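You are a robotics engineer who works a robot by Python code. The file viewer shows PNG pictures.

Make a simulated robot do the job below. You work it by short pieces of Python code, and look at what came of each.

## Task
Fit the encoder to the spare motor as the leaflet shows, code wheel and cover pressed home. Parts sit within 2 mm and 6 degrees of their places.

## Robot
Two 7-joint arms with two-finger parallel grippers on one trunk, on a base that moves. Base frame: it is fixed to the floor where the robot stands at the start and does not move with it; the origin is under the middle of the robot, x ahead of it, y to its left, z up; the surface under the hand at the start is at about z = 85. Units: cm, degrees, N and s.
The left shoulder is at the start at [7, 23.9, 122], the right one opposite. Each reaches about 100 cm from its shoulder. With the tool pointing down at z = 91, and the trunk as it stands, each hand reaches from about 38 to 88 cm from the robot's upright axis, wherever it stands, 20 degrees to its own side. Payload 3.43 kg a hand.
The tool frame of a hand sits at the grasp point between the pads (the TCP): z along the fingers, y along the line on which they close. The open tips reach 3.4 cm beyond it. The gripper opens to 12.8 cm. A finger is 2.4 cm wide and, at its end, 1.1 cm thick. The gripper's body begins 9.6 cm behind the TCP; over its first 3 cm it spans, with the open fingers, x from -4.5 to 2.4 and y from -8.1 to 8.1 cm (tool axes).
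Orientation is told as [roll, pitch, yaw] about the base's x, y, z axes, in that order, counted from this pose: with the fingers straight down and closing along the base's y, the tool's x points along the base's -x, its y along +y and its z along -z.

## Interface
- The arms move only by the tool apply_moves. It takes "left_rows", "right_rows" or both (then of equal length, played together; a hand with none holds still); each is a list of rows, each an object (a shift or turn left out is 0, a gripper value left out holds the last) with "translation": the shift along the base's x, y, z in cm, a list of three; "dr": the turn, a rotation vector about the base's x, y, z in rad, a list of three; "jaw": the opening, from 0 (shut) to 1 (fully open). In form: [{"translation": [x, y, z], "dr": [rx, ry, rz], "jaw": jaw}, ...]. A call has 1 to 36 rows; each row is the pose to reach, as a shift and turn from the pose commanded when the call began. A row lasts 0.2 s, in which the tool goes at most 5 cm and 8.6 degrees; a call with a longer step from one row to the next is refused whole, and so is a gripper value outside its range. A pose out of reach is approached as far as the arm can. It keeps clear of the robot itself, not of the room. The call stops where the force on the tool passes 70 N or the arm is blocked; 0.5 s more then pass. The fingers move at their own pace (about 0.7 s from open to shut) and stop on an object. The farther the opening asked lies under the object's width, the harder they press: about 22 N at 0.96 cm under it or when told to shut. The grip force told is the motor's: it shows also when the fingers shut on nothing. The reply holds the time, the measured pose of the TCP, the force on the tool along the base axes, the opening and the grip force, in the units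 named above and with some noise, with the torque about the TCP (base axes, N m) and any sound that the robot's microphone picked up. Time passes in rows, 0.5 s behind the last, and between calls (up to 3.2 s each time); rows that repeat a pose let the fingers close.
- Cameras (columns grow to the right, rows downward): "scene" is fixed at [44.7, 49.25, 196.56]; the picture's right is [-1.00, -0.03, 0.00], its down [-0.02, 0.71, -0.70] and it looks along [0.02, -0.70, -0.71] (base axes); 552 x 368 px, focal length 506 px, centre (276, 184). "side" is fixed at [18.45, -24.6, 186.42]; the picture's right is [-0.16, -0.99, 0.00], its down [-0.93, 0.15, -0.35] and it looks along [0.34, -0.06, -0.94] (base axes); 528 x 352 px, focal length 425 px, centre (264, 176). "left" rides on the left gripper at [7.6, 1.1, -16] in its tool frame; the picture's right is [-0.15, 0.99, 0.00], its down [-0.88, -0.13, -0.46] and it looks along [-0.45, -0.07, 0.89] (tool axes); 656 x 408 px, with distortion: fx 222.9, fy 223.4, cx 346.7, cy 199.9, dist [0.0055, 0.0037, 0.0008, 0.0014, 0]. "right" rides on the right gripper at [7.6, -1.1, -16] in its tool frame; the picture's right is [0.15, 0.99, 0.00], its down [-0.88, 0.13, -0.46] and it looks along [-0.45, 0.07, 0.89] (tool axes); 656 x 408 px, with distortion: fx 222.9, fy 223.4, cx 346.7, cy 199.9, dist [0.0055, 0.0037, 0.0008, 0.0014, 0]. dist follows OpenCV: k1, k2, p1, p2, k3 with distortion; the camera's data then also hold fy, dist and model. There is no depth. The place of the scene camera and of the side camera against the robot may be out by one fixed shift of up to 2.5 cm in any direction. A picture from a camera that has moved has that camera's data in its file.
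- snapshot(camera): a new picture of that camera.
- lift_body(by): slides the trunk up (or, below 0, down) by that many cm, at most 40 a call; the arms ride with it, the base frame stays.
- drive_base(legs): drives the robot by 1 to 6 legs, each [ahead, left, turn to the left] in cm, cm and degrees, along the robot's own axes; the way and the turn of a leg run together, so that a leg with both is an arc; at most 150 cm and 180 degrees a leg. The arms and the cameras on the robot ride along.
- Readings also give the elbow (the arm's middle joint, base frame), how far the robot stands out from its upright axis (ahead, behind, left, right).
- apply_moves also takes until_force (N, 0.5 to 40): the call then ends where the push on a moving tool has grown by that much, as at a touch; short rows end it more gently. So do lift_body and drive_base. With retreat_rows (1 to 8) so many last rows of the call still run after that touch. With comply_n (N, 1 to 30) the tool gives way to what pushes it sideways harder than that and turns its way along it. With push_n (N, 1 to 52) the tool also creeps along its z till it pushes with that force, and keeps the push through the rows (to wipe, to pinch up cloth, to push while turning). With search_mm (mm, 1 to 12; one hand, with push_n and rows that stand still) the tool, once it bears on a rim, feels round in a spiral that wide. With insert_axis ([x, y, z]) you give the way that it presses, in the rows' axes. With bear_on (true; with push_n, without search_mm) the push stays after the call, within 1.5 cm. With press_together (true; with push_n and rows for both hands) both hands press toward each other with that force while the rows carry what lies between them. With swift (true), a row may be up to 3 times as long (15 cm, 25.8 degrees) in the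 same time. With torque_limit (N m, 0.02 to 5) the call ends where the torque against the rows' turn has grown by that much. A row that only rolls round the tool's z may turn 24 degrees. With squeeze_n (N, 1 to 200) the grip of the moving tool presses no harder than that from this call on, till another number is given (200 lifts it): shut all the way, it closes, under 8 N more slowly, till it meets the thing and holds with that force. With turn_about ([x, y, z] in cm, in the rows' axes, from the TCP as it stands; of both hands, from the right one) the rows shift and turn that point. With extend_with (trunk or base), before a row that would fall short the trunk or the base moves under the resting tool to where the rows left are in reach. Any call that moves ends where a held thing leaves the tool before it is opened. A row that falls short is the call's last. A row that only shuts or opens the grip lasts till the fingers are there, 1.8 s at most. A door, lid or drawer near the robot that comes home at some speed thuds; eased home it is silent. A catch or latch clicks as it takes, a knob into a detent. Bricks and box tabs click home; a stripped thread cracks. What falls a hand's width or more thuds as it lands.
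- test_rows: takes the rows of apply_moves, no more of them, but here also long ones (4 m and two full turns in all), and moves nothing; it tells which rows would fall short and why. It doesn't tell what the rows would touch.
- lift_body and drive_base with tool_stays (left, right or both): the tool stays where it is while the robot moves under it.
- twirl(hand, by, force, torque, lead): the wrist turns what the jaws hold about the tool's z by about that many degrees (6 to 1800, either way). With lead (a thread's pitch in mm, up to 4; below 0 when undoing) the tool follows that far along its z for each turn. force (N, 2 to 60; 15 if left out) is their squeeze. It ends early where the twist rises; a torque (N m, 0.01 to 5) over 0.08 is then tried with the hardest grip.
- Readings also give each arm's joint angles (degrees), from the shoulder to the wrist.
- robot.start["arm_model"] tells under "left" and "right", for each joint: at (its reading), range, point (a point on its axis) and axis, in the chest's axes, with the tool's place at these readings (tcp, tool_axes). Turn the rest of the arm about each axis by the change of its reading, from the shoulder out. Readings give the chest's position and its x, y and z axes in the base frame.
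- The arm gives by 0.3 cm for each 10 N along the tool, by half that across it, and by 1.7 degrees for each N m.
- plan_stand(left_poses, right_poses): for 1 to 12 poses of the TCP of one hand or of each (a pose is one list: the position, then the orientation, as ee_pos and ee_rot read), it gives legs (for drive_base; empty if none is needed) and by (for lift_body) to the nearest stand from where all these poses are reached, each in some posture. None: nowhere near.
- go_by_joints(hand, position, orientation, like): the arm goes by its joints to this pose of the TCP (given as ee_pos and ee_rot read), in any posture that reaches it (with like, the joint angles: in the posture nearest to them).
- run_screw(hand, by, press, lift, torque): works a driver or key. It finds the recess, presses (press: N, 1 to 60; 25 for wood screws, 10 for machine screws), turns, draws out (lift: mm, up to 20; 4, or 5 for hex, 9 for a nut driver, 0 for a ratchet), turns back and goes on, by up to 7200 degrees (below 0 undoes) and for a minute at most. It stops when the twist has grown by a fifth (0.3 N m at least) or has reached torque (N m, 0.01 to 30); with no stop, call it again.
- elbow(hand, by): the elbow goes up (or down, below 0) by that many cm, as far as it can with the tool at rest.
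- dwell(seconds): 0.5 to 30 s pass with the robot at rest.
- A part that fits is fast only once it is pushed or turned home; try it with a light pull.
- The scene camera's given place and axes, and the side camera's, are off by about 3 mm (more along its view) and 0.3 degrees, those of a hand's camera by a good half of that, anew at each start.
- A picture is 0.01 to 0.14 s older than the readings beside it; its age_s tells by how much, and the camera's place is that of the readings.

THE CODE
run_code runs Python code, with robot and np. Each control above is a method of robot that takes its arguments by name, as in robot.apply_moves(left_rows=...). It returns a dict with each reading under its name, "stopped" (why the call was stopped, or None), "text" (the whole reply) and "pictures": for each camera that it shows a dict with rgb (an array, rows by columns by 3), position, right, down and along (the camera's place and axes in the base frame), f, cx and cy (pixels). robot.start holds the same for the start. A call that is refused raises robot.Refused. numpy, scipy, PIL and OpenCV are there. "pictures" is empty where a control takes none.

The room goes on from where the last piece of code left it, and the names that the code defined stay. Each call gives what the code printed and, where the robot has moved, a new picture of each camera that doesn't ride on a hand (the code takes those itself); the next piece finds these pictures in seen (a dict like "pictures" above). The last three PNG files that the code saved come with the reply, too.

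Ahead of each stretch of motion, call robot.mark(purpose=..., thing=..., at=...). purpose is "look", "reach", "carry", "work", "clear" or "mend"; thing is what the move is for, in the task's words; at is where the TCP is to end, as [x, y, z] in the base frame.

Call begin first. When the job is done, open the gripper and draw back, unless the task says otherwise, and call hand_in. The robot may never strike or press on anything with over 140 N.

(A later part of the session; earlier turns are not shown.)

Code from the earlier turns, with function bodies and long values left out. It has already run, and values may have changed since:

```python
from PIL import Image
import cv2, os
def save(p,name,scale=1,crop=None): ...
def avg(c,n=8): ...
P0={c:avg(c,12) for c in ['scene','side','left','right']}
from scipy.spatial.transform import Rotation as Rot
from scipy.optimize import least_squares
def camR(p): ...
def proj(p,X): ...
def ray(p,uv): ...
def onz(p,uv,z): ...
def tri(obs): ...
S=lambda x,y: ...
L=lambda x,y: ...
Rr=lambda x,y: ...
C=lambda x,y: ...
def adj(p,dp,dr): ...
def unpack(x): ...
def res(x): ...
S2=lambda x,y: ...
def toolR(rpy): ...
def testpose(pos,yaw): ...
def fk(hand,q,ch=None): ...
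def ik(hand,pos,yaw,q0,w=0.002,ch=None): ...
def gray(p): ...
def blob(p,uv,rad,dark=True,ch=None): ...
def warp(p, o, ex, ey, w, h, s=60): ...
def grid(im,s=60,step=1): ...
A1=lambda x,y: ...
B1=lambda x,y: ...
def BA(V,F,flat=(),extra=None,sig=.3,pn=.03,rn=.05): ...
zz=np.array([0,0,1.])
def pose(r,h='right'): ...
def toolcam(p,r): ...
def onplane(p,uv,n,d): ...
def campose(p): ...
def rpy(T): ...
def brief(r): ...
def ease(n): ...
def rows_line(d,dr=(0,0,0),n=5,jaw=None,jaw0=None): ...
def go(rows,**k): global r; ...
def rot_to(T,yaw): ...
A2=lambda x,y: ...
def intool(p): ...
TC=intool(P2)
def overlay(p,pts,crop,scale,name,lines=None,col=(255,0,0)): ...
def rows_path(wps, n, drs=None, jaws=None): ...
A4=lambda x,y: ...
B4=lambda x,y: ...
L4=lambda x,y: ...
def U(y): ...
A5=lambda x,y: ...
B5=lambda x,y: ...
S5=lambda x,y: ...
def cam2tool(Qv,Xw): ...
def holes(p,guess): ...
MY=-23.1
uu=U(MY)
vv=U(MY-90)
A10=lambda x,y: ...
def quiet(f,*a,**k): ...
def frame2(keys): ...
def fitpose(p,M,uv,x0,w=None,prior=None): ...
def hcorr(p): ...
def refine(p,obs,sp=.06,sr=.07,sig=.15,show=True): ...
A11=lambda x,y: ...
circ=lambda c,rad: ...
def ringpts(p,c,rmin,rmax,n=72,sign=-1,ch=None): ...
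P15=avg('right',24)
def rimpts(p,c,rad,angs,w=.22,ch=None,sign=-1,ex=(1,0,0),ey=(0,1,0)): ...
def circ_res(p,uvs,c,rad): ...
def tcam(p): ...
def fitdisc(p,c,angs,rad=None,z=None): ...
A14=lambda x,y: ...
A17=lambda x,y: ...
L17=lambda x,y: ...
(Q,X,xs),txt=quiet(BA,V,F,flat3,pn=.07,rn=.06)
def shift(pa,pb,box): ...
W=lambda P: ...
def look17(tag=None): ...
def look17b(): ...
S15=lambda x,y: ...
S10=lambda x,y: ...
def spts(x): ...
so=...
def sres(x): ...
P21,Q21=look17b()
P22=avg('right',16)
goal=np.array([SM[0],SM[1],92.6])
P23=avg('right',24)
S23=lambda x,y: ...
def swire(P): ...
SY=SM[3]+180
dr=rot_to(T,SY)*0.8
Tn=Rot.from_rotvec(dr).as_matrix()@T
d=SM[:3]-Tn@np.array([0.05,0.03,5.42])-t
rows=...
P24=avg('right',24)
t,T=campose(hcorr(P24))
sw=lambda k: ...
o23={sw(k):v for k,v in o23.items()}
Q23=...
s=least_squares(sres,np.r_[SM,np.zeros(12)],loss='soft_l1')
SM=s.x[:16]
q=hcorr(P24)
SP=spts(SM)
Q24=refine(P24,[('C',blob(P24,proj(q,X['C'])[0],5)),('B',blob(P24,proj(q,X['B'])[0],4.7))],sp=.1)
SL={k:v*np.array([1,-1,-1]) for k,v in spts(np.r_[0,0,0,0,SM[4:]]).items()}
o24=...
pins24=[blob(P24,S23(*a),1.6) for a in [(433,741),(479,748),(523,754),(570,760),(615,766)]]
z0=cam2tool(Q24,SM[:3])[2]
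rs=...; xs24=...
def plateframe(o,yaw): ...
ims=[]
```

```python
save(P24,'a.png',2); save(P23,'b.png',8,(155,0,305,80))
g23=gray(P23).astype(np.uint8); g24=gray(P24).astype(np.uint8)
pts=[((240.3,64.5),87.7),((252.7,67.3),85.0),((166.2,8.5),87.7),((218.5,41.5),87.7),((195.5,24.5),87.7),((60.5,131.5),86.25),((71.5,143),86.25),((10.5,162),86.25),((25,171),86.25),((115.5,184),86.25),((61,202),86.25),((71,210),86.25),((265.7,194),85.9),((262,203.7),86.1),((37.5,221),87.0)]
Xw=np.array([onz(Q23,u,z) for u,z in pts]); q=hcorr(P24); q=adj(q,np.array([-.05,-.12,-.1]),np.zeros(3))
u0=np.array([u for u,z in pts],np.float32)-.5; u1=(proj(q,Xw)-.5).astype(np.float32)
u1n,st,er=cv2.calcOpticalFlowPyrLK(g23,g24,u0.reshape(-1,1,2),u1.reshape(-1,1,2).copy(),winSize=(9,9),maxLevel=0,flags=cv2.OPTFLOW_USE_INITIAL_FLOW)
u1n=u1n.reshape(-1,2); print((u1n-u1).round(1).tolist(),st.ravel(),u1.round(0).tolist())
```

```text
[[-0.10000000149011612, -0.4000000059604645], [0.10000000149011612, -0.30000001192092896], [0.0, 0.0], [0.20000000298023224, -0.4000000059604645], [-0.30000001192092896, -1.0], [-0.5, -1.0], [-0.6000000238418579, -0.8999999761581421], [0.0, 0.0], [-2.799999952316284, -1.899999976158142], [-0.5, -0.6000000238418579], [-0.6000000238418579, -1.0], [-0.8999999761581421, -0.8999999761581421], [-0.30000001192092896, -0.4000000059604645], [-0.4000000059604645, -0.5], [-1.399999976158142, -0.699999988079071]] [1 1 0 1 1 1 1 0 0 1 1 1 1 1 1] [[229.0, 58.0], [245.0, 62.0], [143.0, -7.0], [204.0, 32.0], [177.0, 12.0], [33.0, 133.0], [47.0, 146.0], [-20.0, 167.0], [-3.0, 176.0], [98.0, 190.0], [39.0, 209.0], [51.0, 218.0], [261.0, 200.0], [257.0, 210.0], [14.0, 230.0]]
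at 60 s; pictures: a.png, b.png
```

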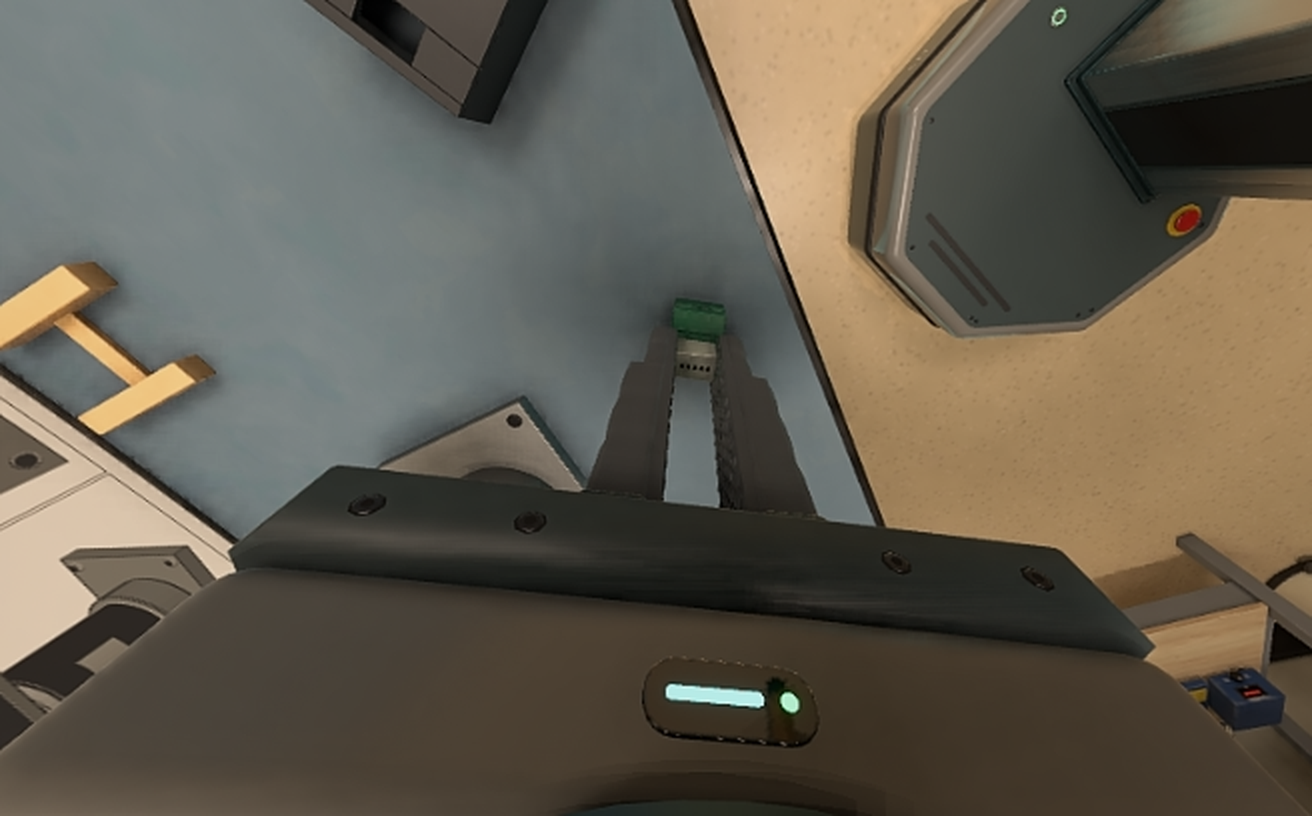

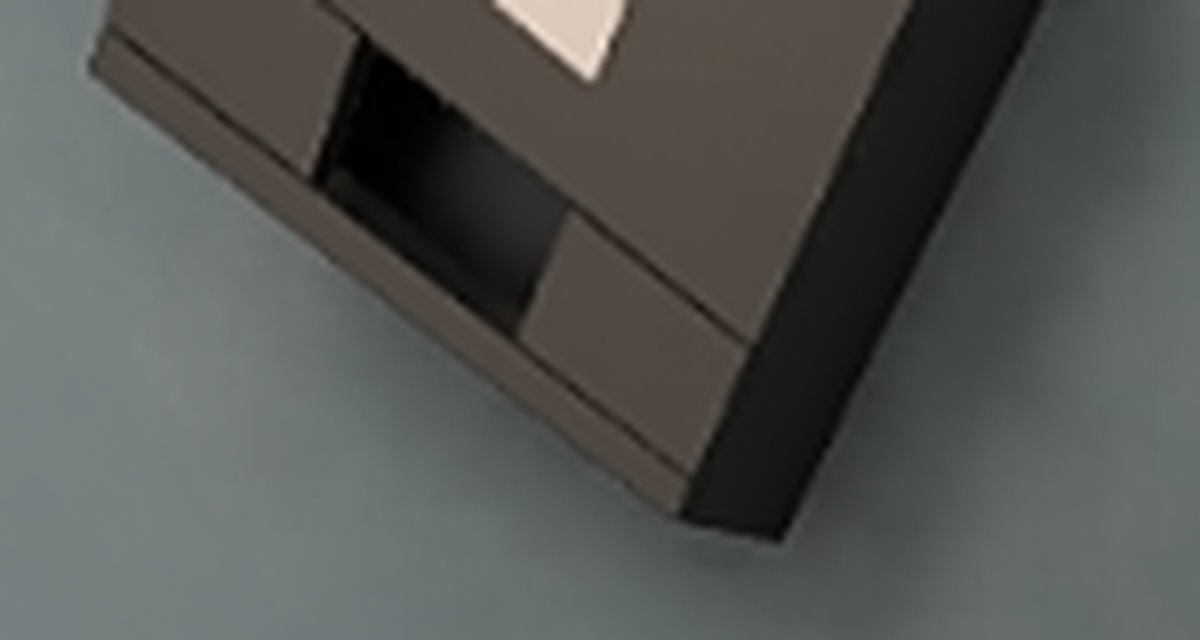

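```python
ok=[0,1,3,4,5,6,9,10,11,12,13]
Q24=refine(P24,[(Xw[i],u1n[i]+.5) for i in ok],sp=.15,sig=.25)
print('base in tool',cam2tool(Q24,SM[:3]),'top',cam2tool(Q24,SP['top']),rpy(campose(Q24)[1]))
z0=cam2tool(Q24,SM[:3])[2]
Rl=campose(Q24)[1].T@toolR([0,0,SM[3]+180]); rv=Rot.from_matrix(Rl).as_rotvec(); print('level sensor in tool',np.degrees(rv))
xs24,rs=fitpose(TC,np.array([SL[k] for k in o24]),np.array(list(o24.values())),np.array([0,0,z0,0,rv[1],0]),w=[2,1,1,1,1,.7,.7],prior=np.array([9,9,.04,.003,.004,.005])); print(xs24[:3],np.degrees(xs24[3:]),rs.round(2).tolist())
def sens_tool(x): 
    Rm=Rot.from_rotvec(x[3:]).as_matrix(); return {k:Rm@v+x[:3] for k,v in SL.items()}
overlay(TC|{'rgb':P24['rgb']},None,(328,143,372,195),22,'a.png',swire(sens_tool(xs24)));
```

```text
refine [-0.058 -0.088 -0.076] [0.004 0.008 0.126] [ 0.01 -0.09 -0.19 -0.18 -0.26 -0.24  0.28  0.27 -0.05  0.07  0.04 -0.04 -0.   -0.15 -0.1   0.18  0.24  0.14 -0.02 -0.03  0.05  0.07]
base in tool [0.172 0.097 5.405] top [0.159 0.108 1.661] [ 0.155 -0.212 32.702]
level sensor in tool [ 0.155  0.212 -0.062]
[0.218 0.012 5.347] [ 0.165  0.504 -0.498] [[-0.24, -0.64], [0.27, 0.76], [0.32, 0.89], [-0.12, -0.02], [0.04, -0.21], [-0.44, -0.23], [0.42, 0.02]]
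at 60 s; pictures: a.png
```

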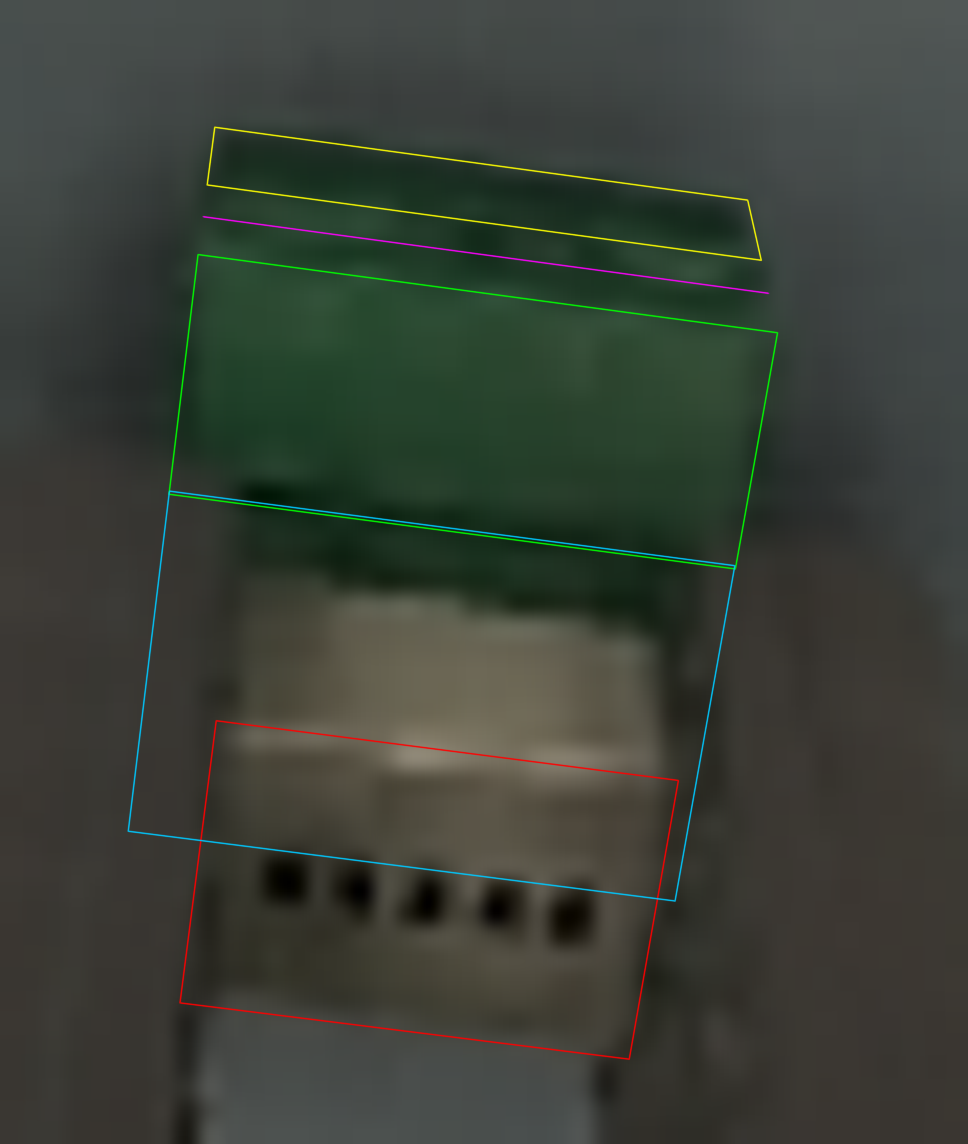

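```python
st=np.array([0.18,0.025,5.40])
mc=np.mean([X[k] for k in ['m1','m2','m3','m4']],0)
e=(X['m2']+X['m3']-X['m1']-X['m4']); print('plate axis',np.degrees(np.arctan2(e[1],e[0]))+90, 'lateral of middle',(mc-X['shafttip'])@uu)
MO=np.array([X['shafttip'][0],X['shafttip'][1],X['m1'][2]+.005])
t,T=campose(Q24); Tg=toolR([0,0,MY-90])
goal=MO+6.35*vv+[0,0,0.45]-Tg@st; d=goal-t; print(goal,d)
a=np.radians(MY-90-rpy(T)[2]); tilt=rot_to(T,rpy(T)[2])
def dr_at(s): return (Rot.from_rotvec([0,0,a*s])*Rot.from_rotvec(tilt*0)).as_rotvec()
rows=rows_path([[0,0,2.0],[d[0]*.15,d[1]*.2,d[2]*.7],[d[0]*.5,d[1]*.6,d[2]+1.0],[d[0]*.95,d[1],d[2]+.9],d],22,drs=[dr_at(0),dr_at(.3),dr_at(.63),dr_at(.98),dr_at(1)]); rows.append(dict(rows[-1]))
print(robot.test_rows(right_rows=rows)['text'])
robot.mark(purpose='carry',thing='encoder sensor',at=list(MO+3.2*vv-Tg@st))
go(rows)
P25=avg('right',24); t,T=campose(hcorr(P25)); print(t,rpy(T))
save(P25,'a.png',2); save(P25,'b.png',10,(295,55,415,200))
```

```text
plate axis -23.09107153007095 lateral of middle -0.005525968129934893
[ 57.301 -48.866 101.989] [12.515 -7.291 11.587]
max step 1.61 9.88
every row is in reach
Traceback (most recent call last):
  File "code51", line 13, in <module>
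    go(rows)
    ~~^^^^^^
  File "code14", line 24, in go
    r=robot.apply_moves(right_rows=rows,**k); LOG.append(r); print(brief(r)); return r
Refused: row 5 steps farther than a row can; nothing moved
at 60 s; pictures: scene, side
```

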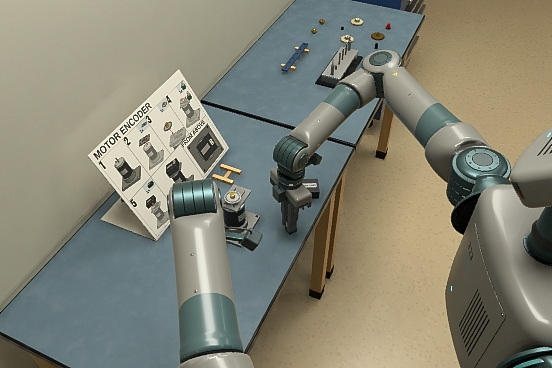

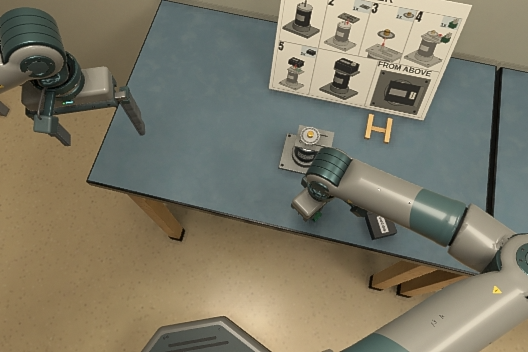

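```python
rows=rows_path([[0,0,2.0],[d[0]*.15,d[1]*.2,d[2]*.7],[d[0]*.5,d[1]*.6,d[2]+1.0],[d[0]*.95,d[1],d[2]+.9],d],26,drs=[dr_at(0.01),dr_at(.3),dr_at(.63),dr_at(.98),dr_at(1)]); rows.append(dict(rows[-1]))
go(rows)
P25=avg('right',24); t,T=campose(hcorr(P25)); print(t,rpy(T))
save(P25,'a.png',2); save(P25,'b.png',10,(295,55,415,200))
```

```text
max step 1.36 7.07
t=65.6 pos=[57.22, -48.83, 102.22] rot=[0.2, -0.6, -112.8] F=[0.5, -0.2, -0.5] Tq=[-0.03, 0.02, -0.02] gap=1.71 grip=21.9 q=[91.0, 68.1, -88.0, 98.3, -89.9, 92.9, -36.9] stopped=None
   right joints allow a turn about the tool's z of: [210.0, -130.0]
[ 57.247 -48.999 102.06 ] [   0.205   -0.37  -112.907]
at 66 s; pictures: scene, side, a.png, b.png
```

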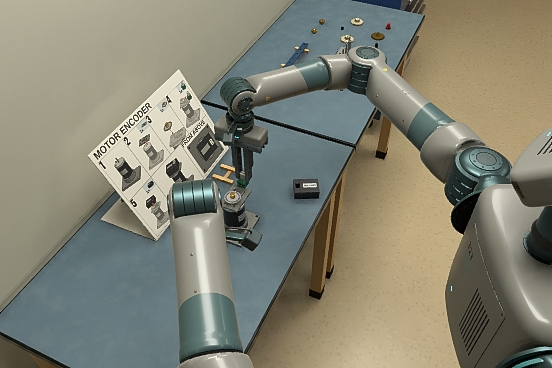

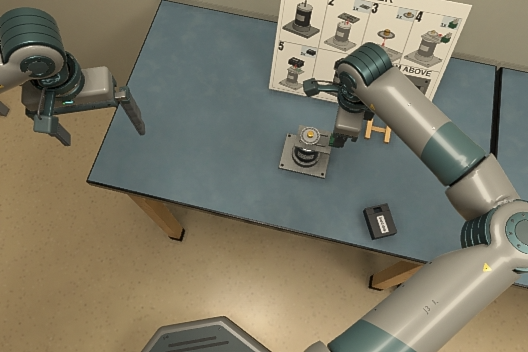

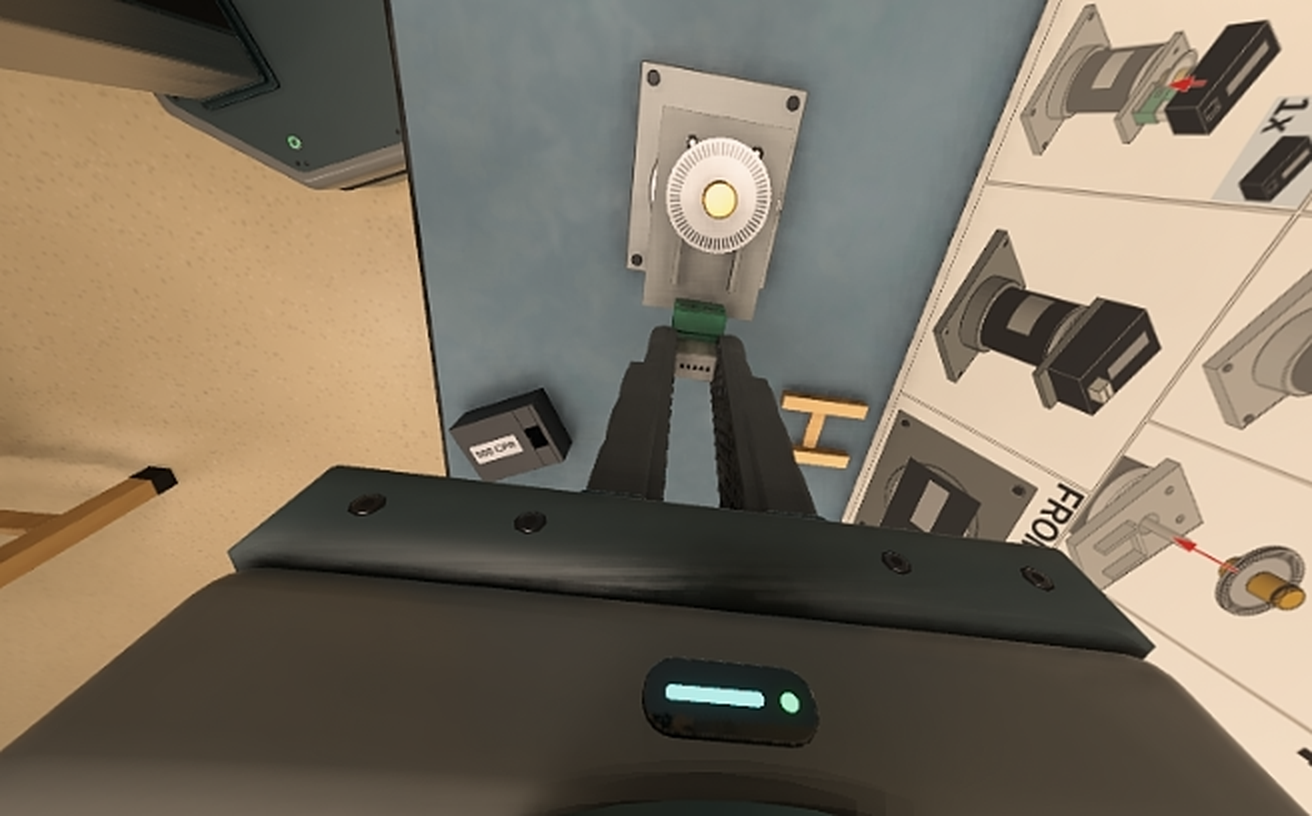

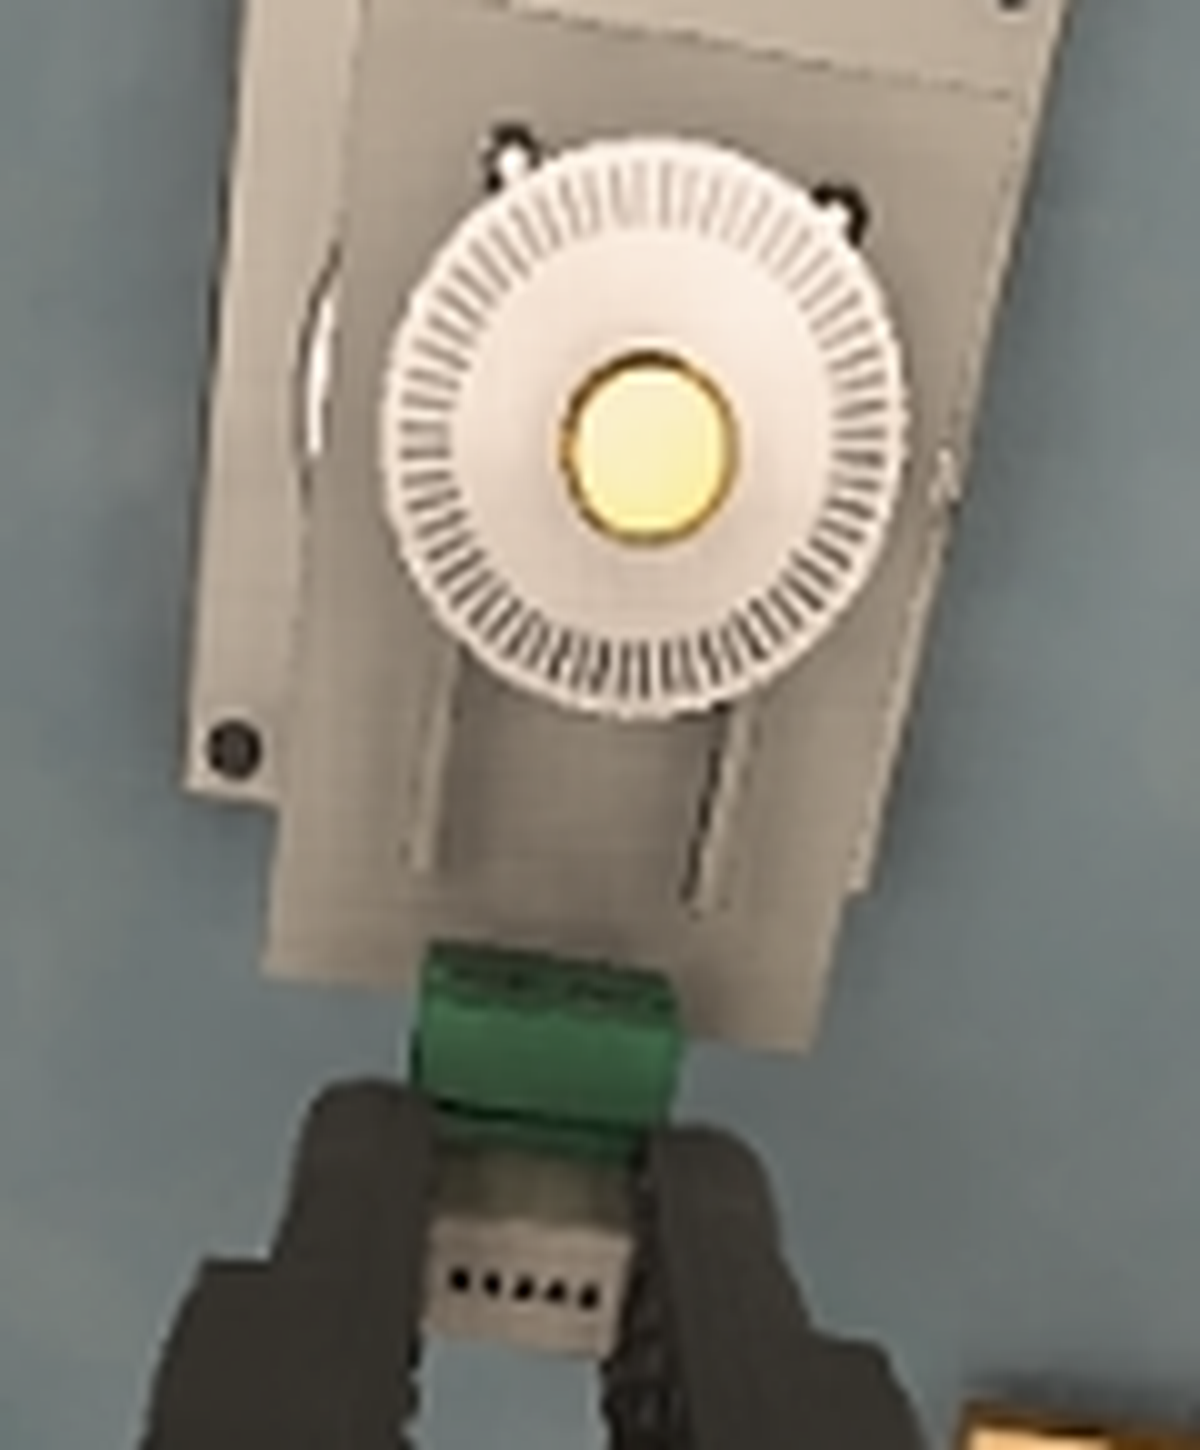

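```python
A25=lambda x,y:np.array([295+x/10,55+y/10])
def muv(P): P=np.array(P)-MO; return np.array([P@uu,P@vv,P[...,2]]).T
def MW(u,v,h): return MO+u*uu+v*vv+h*zz
q=hcorr(P25)
obs=[(k,blob(P25,proj(q,X[k])[0],rad)) for k,rad in [('A',5),('D',5),('C',3.8)]]+[('m2',A25(262,975)),('m3',A25(808,1052))]
Q25=refine(P25,obs,sp=.1)
c=MW(0,0,1.17); u=rimpts(Q25,c,2.2,np.arange(0,360,5),w=.12)
s=least_squares(lambda x:circ_res(Q25,u,[x[0],x[1],c[2]],x[2]),np.r_[c[:2],2.2],loss='soft_l1',f_scale=.01); print('disc',muv([s.x[0],s.x[1],c[2]]),s.x[2],np.std(s.fun)); DC=np.r_[s.x[:2],c[2]]; DR=s.x[2]
p25=[blob(P25,A25(*a),1.6) for a in [(460,1280),(491,1284),(523,1289),(556,1293),(589,1298)]]; print(np.mean(p25,0)-np.mean(pins24,0))
xsn=np.r_[st,0,np.radians(.2),0]
def sens_state(q):
    t,T=campose(q); P=sens_tool(xsn)
    print('rpy',rpy(T),'| front L,R',muv(T@P['lfbL']+t),muv(T@P['lfbR']+t),'rear',muv(T@(P['brbL']+P['brbR'])/2+t))
    return {k:T@v+t for k,v in P.items()}
Pw=sens_state(Q25)
rails=[[MW(s_*a,v,.55) for a,v in [(1.22,1.35),(1.22,4.0),(1.5,4.0),(1.5,1.35)]] for s_ in (1,-1)]
overlay(Q25,None,(318,110,385,195),16,'a.png',swire(Pw)[:4]+rails);
```

```text
refine [0.004 0.035 0.04 ] [0.03  0.043 0.002] [-0.15 -0.01 -0.09  0.07  0.03 -0.22 -0.04 -0.26  0.23  0.37]
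disc [0.044 0.005 1.17 ] 2.220597789319176 0.013335918461243672
[-0.019 -0.   ]
rpy [   0.153   -0.36  -112.904] | front L,R [-1.182  4.633  0.552] [1.182 4.625 0.559] rear [0.009 7.171 0.563]
at 66 s; pictures: a.png
```

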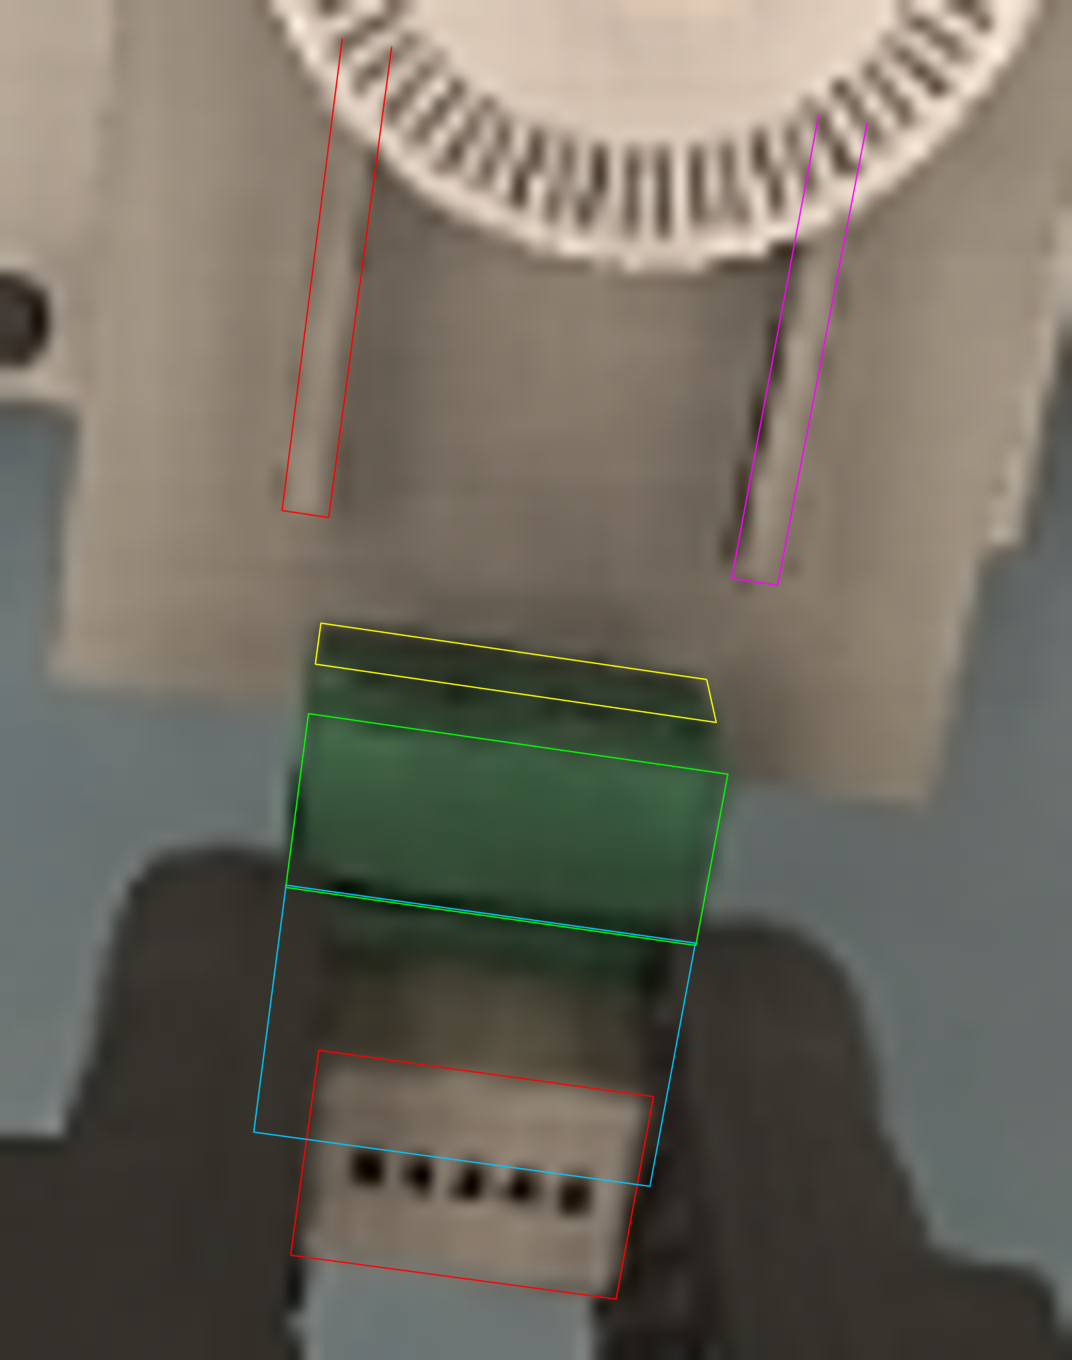

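```python
def looks(name=None):
    p=avg('right',24); q=hcorr(p)
    for it in range(2):
        obs=[(k,blob(p,proj(q,X[k])[0],rad)) for k,rad in [('A',5),('D',5)]]
        uC=proj(q,X['C'])[0]; 
        if abs(muv(onz(q,uC,MO[2]))[0])>3.15 and uC[1]<155: obs.append(('C',blob(p,uC,3.6)))
        if it:
            an=np.r_[np.arange(0,125,8)] # half of the rim away from the sensor
            u=rimpts(q,DC,DR,an+5,w=.15)
            uf=np.array([onz(q,x_,DC[2]) for x_ in u]); 
            an2=np.r_[np.arange(-45,185,8)]; u=rimpts(q,DC,DR,an2,w=.15)
            s=least_squares(lambda x:circ_res(q,u,[x[0],x[1],DC[2]],DR),DC[:2],loss='soft_l1',f_scale=.01)
            obs+=[(DC,proj(q,np.r_[s.x,DC[2]])[0])]*2
        q=refine(p,obs,sp=.1,show=bool(it))
    pp=np.mean([blob(p,a,1.6) for a in p25],0); print('plug shift',pp-np.mean(p25,0))
    Pw=sens_state(q)
    if name: overlay(q,None,(312,100,392,195),14,name,swire(Pw)[:4]+rails)
    return p,q
t,T=campose(Q25); dr=rot_to(T,MY-90)*.7
dd=lambda v,h,u=0:list(-v*vv+h*zz+u*uu)
piv=Rot.from_rotvec(dr).as_matrix()@T@st-T@st
rows=[{'translation':list(np.array(dd(v,h))-piv),'dr':list(dr)} for v,h in [(0.03,-.25),(0.15,-.4),(0.35,-.4),(0.35,-.4)]]
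go(rows)
P26,Q26=looks('a.png')
```

```text
t=66.5 pos=[57.4, -48.47, 101.85] rot=[-0.1, 0.1, -113.4] F=[0.1, 0.3, -0.7] Tq=[0.0, 0.01, 0.05] gap=1.71 grip=21.7 q=[90.5, 67.9, -87.9, 98.0, -89.6, 92.3, -36.5] stopped=None
   right joints allow a turn about the tool's z of: [210.0, -130.0]
refine [-0.12  -0.091 -0.001] [0.014 0.062 0.034] [-0.03  0.01 -0.15  0.02  0.03 -0.05  0.05  0.01  0.05  0.01]
plug shift [0.012 0.   ]
rpy [  -0.177    0.059 -113.368] | front L,R [-1.162  4.264  0.106] [1.202 4.275 0.099] rear [0.008 6.812 0.091]
at 67 s; pictures: scene, side, a.png
```

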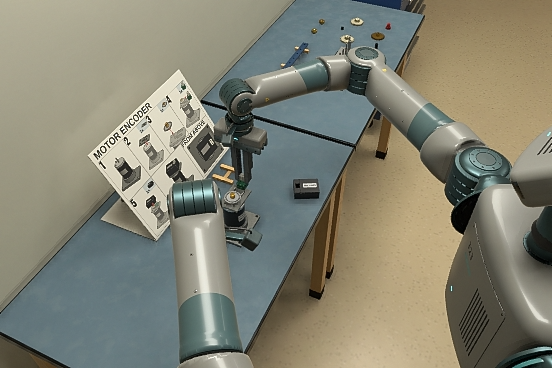

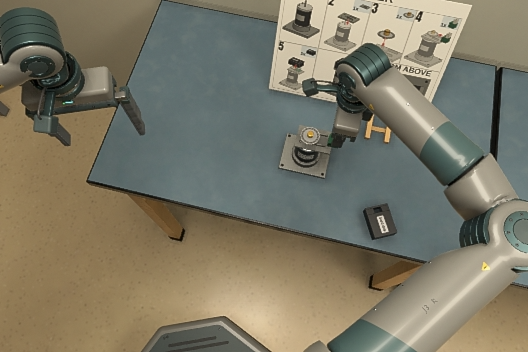

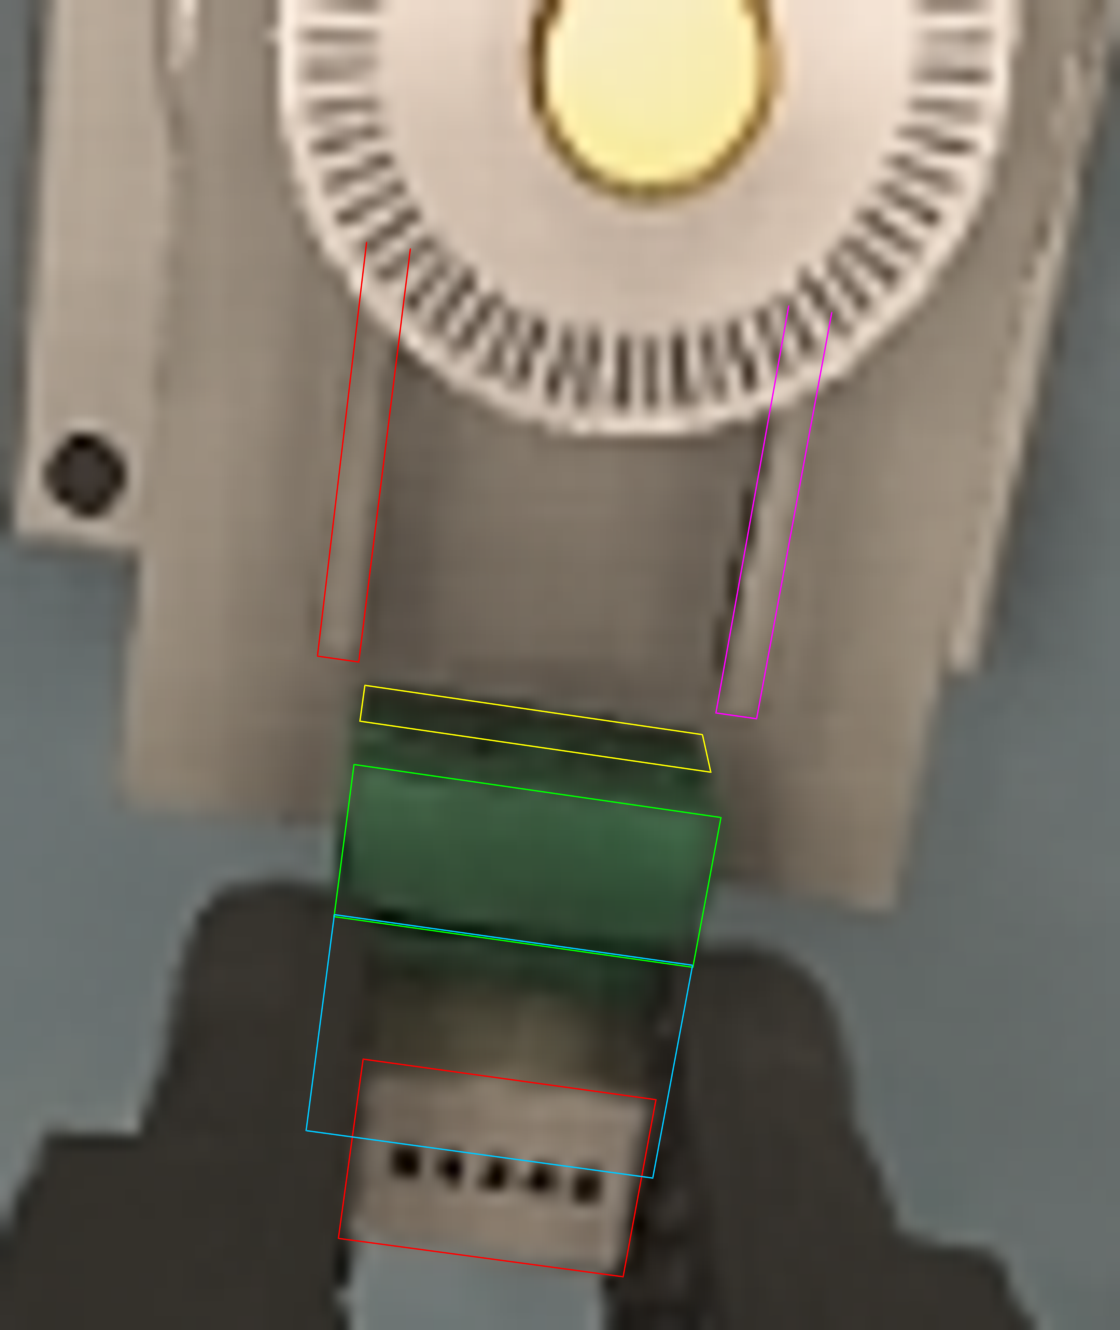

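```python
robot.mark(purpose='work',thing='encoder sensor',at=list(MO+3.2*vv-Tg@st))
rows=[{'translation':dd(v,-.02)} for v in [.12,.26,.42,.62,.9,1.2,1.5,1.7,1.8,1.8]]
go(rows,until_force=4)
P27,Q27=looks('a.png')
```

```text
t=68.8 pos=[57.94, -46.89, 101.68] rot=[-0.1, 0.1, -113.4] F=[-0.9, -0.1, -0.5] Tq=[0.0, 0.03, -0.02] gap=1.71 grip=22.1 q=[90.2, 66.1, -87.8, 98.2, -89.7, 92.3, -34.6] stopped=None
   right joints allow a turn about the tool's z of: [200.0, -130.0]
refine [ 0.113  0.102 -0.027] [0.036 0.073 0.034] [-0.13 -0.03 -0.09  0.01 -0.01 -0.01  0.09  0.    0.09  0.  ]
plug shift [-0.013 -0.003]
rpy [  -0.147    0.049 -113.332] | front L,R [-1.195  2.486  0.034] [1.169 2.496 0.028] rear [-0.023  5.033  0.02 ]
at 69 s; pictures: scene, side, a.png
```

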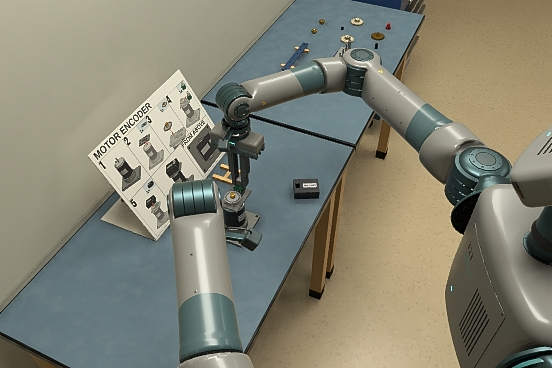

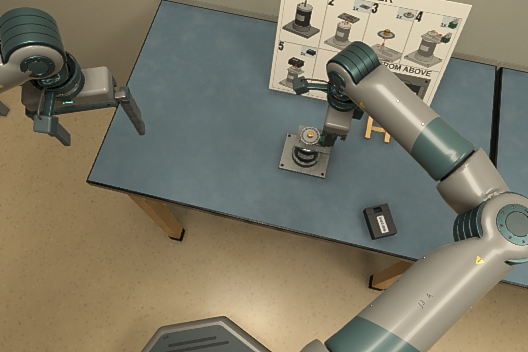

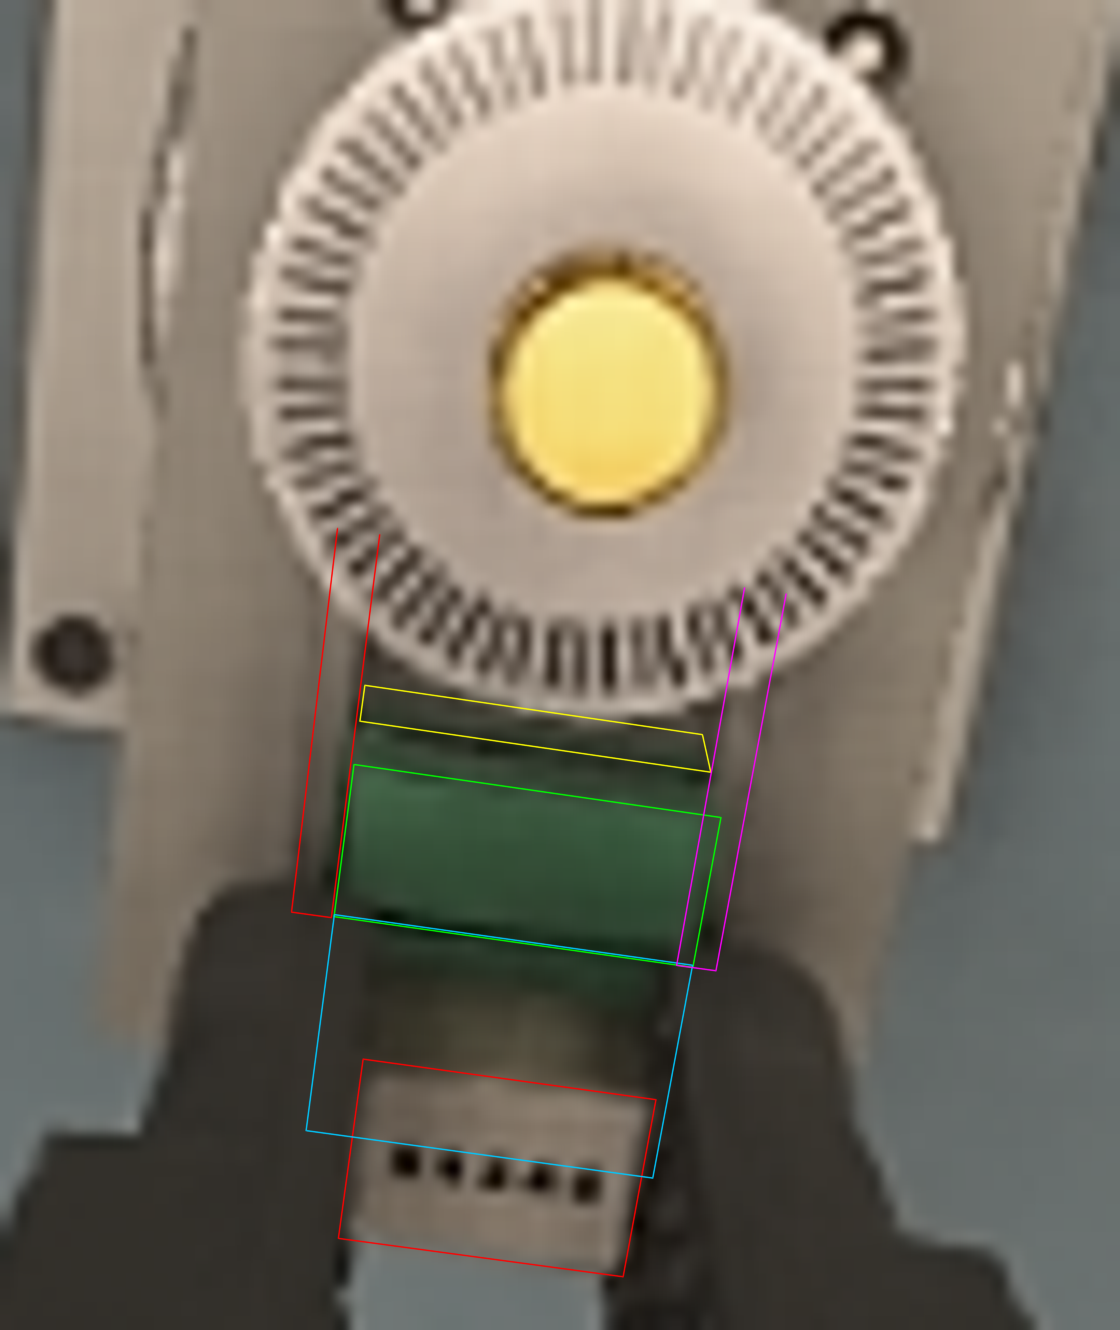

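```python
rows=[{'translation':dd(v,0)} for v in [.12,.25,.4,.55,.7,.85,1.0,1.1,1.2,1.3,1.4,1.5]]
go(rows,until_force=4)
P28,Q28=looks('a.png')
```

```text
t=71.7 pos=[58.52, -45.84, 101.75] rot=[-0.1, -0.1, -113.3] F=[-0.6, -1.9, -1.1] Tq=[-0.11, 0.06, 0.06] gap=1.71 grip=22.2 q=[90.1, 64.9, -87.6, 98.2, -89.8, 92.6, -33.3] stopped=stopped in row 12 (right hand): the force on the tool changed by as much as was asked; the commanded pose now lies on the row's line, as far along as the tool got
   right joints allow a turn about the tool's z of: [200.0, -130.0]
   stopped in row 12 (right hand): the force on the tool changed by as much as was asked; the commanded pose now lies on the row's line, as far along as the tool got
refine [-0.012 -0.063 -0.067] [0.018 0.033 0.007] [-0.05 -0.05 -0.01  0.1  -0.06 -0.11  0.04  0.02  0.04  0.02]
plug shift [-0.021 -0.007]
rpy [  -0.165   -0.109 -113.361] | front L,R [-1.185  1.375  0.038] [1.179 1.386 0.032] rear [-0.014  3.922  0.031]
at 72 s; pictures: scene, side, a.png
```

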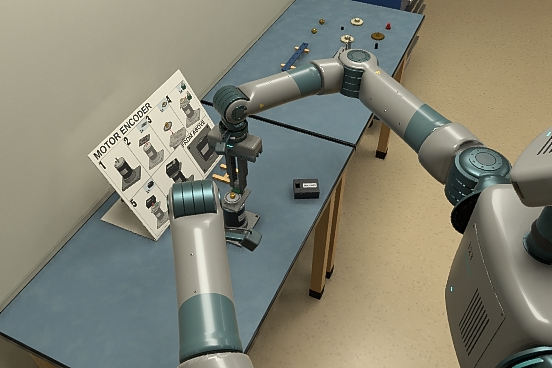

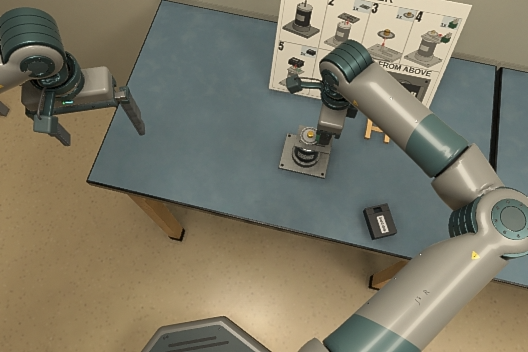

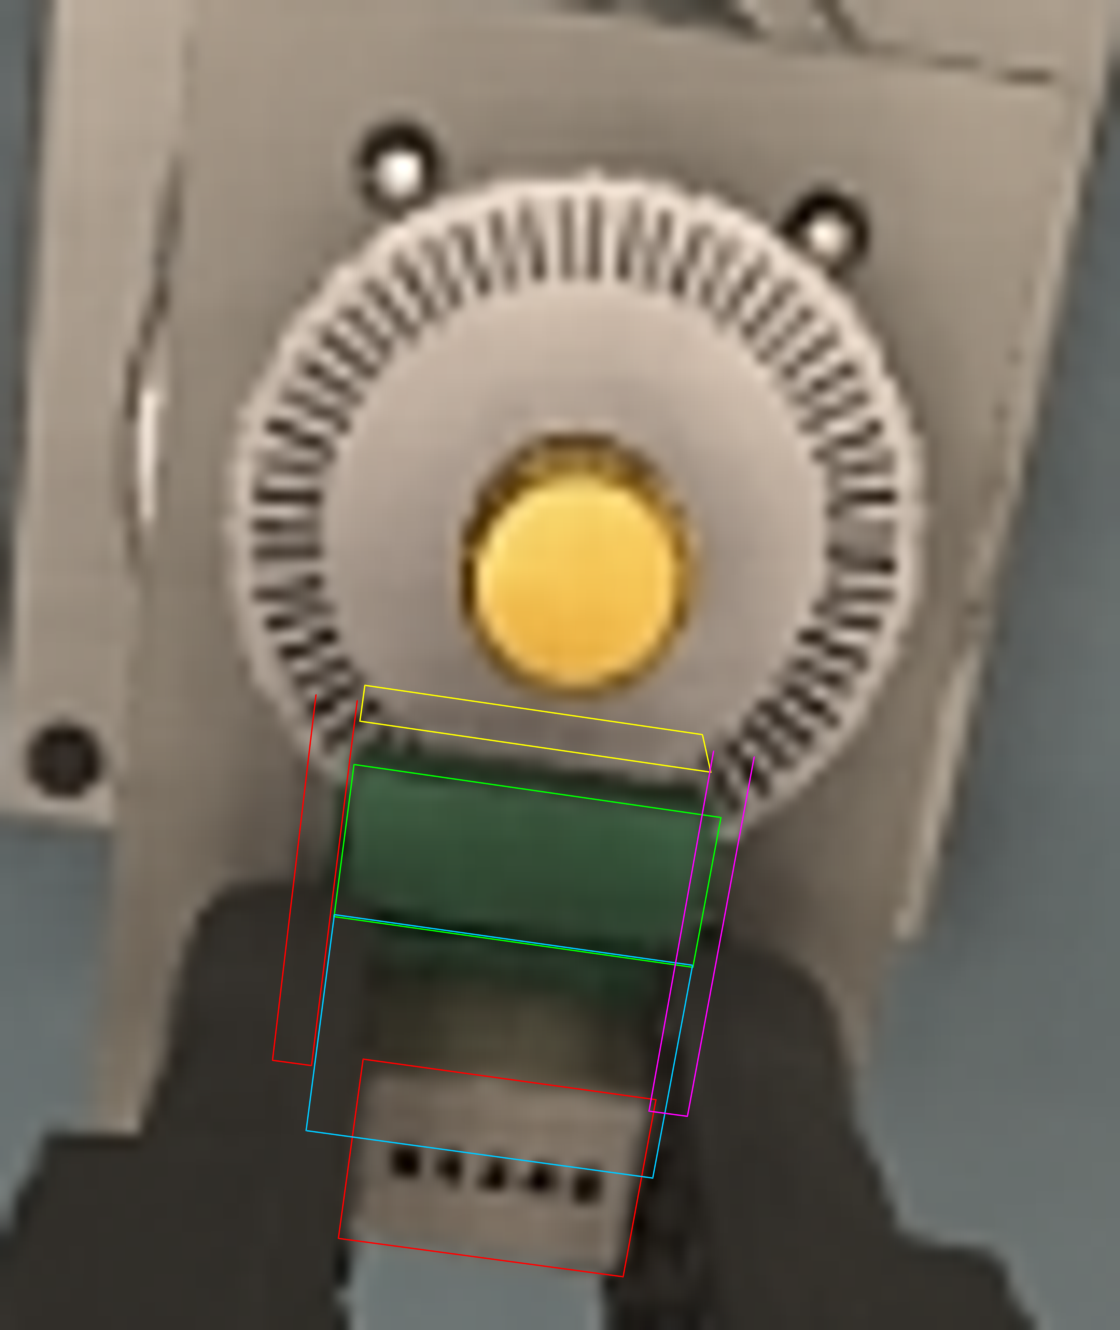

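```python
save(P25,'a.png',18,(220,188,295,245)); save(P15,'b.png',14,(42,250,128,312)); save(P0['right'],'c.png',22,(280,112,325,165))
```

```text
at 72 s; pictures: a.png, b.png, c.png
```

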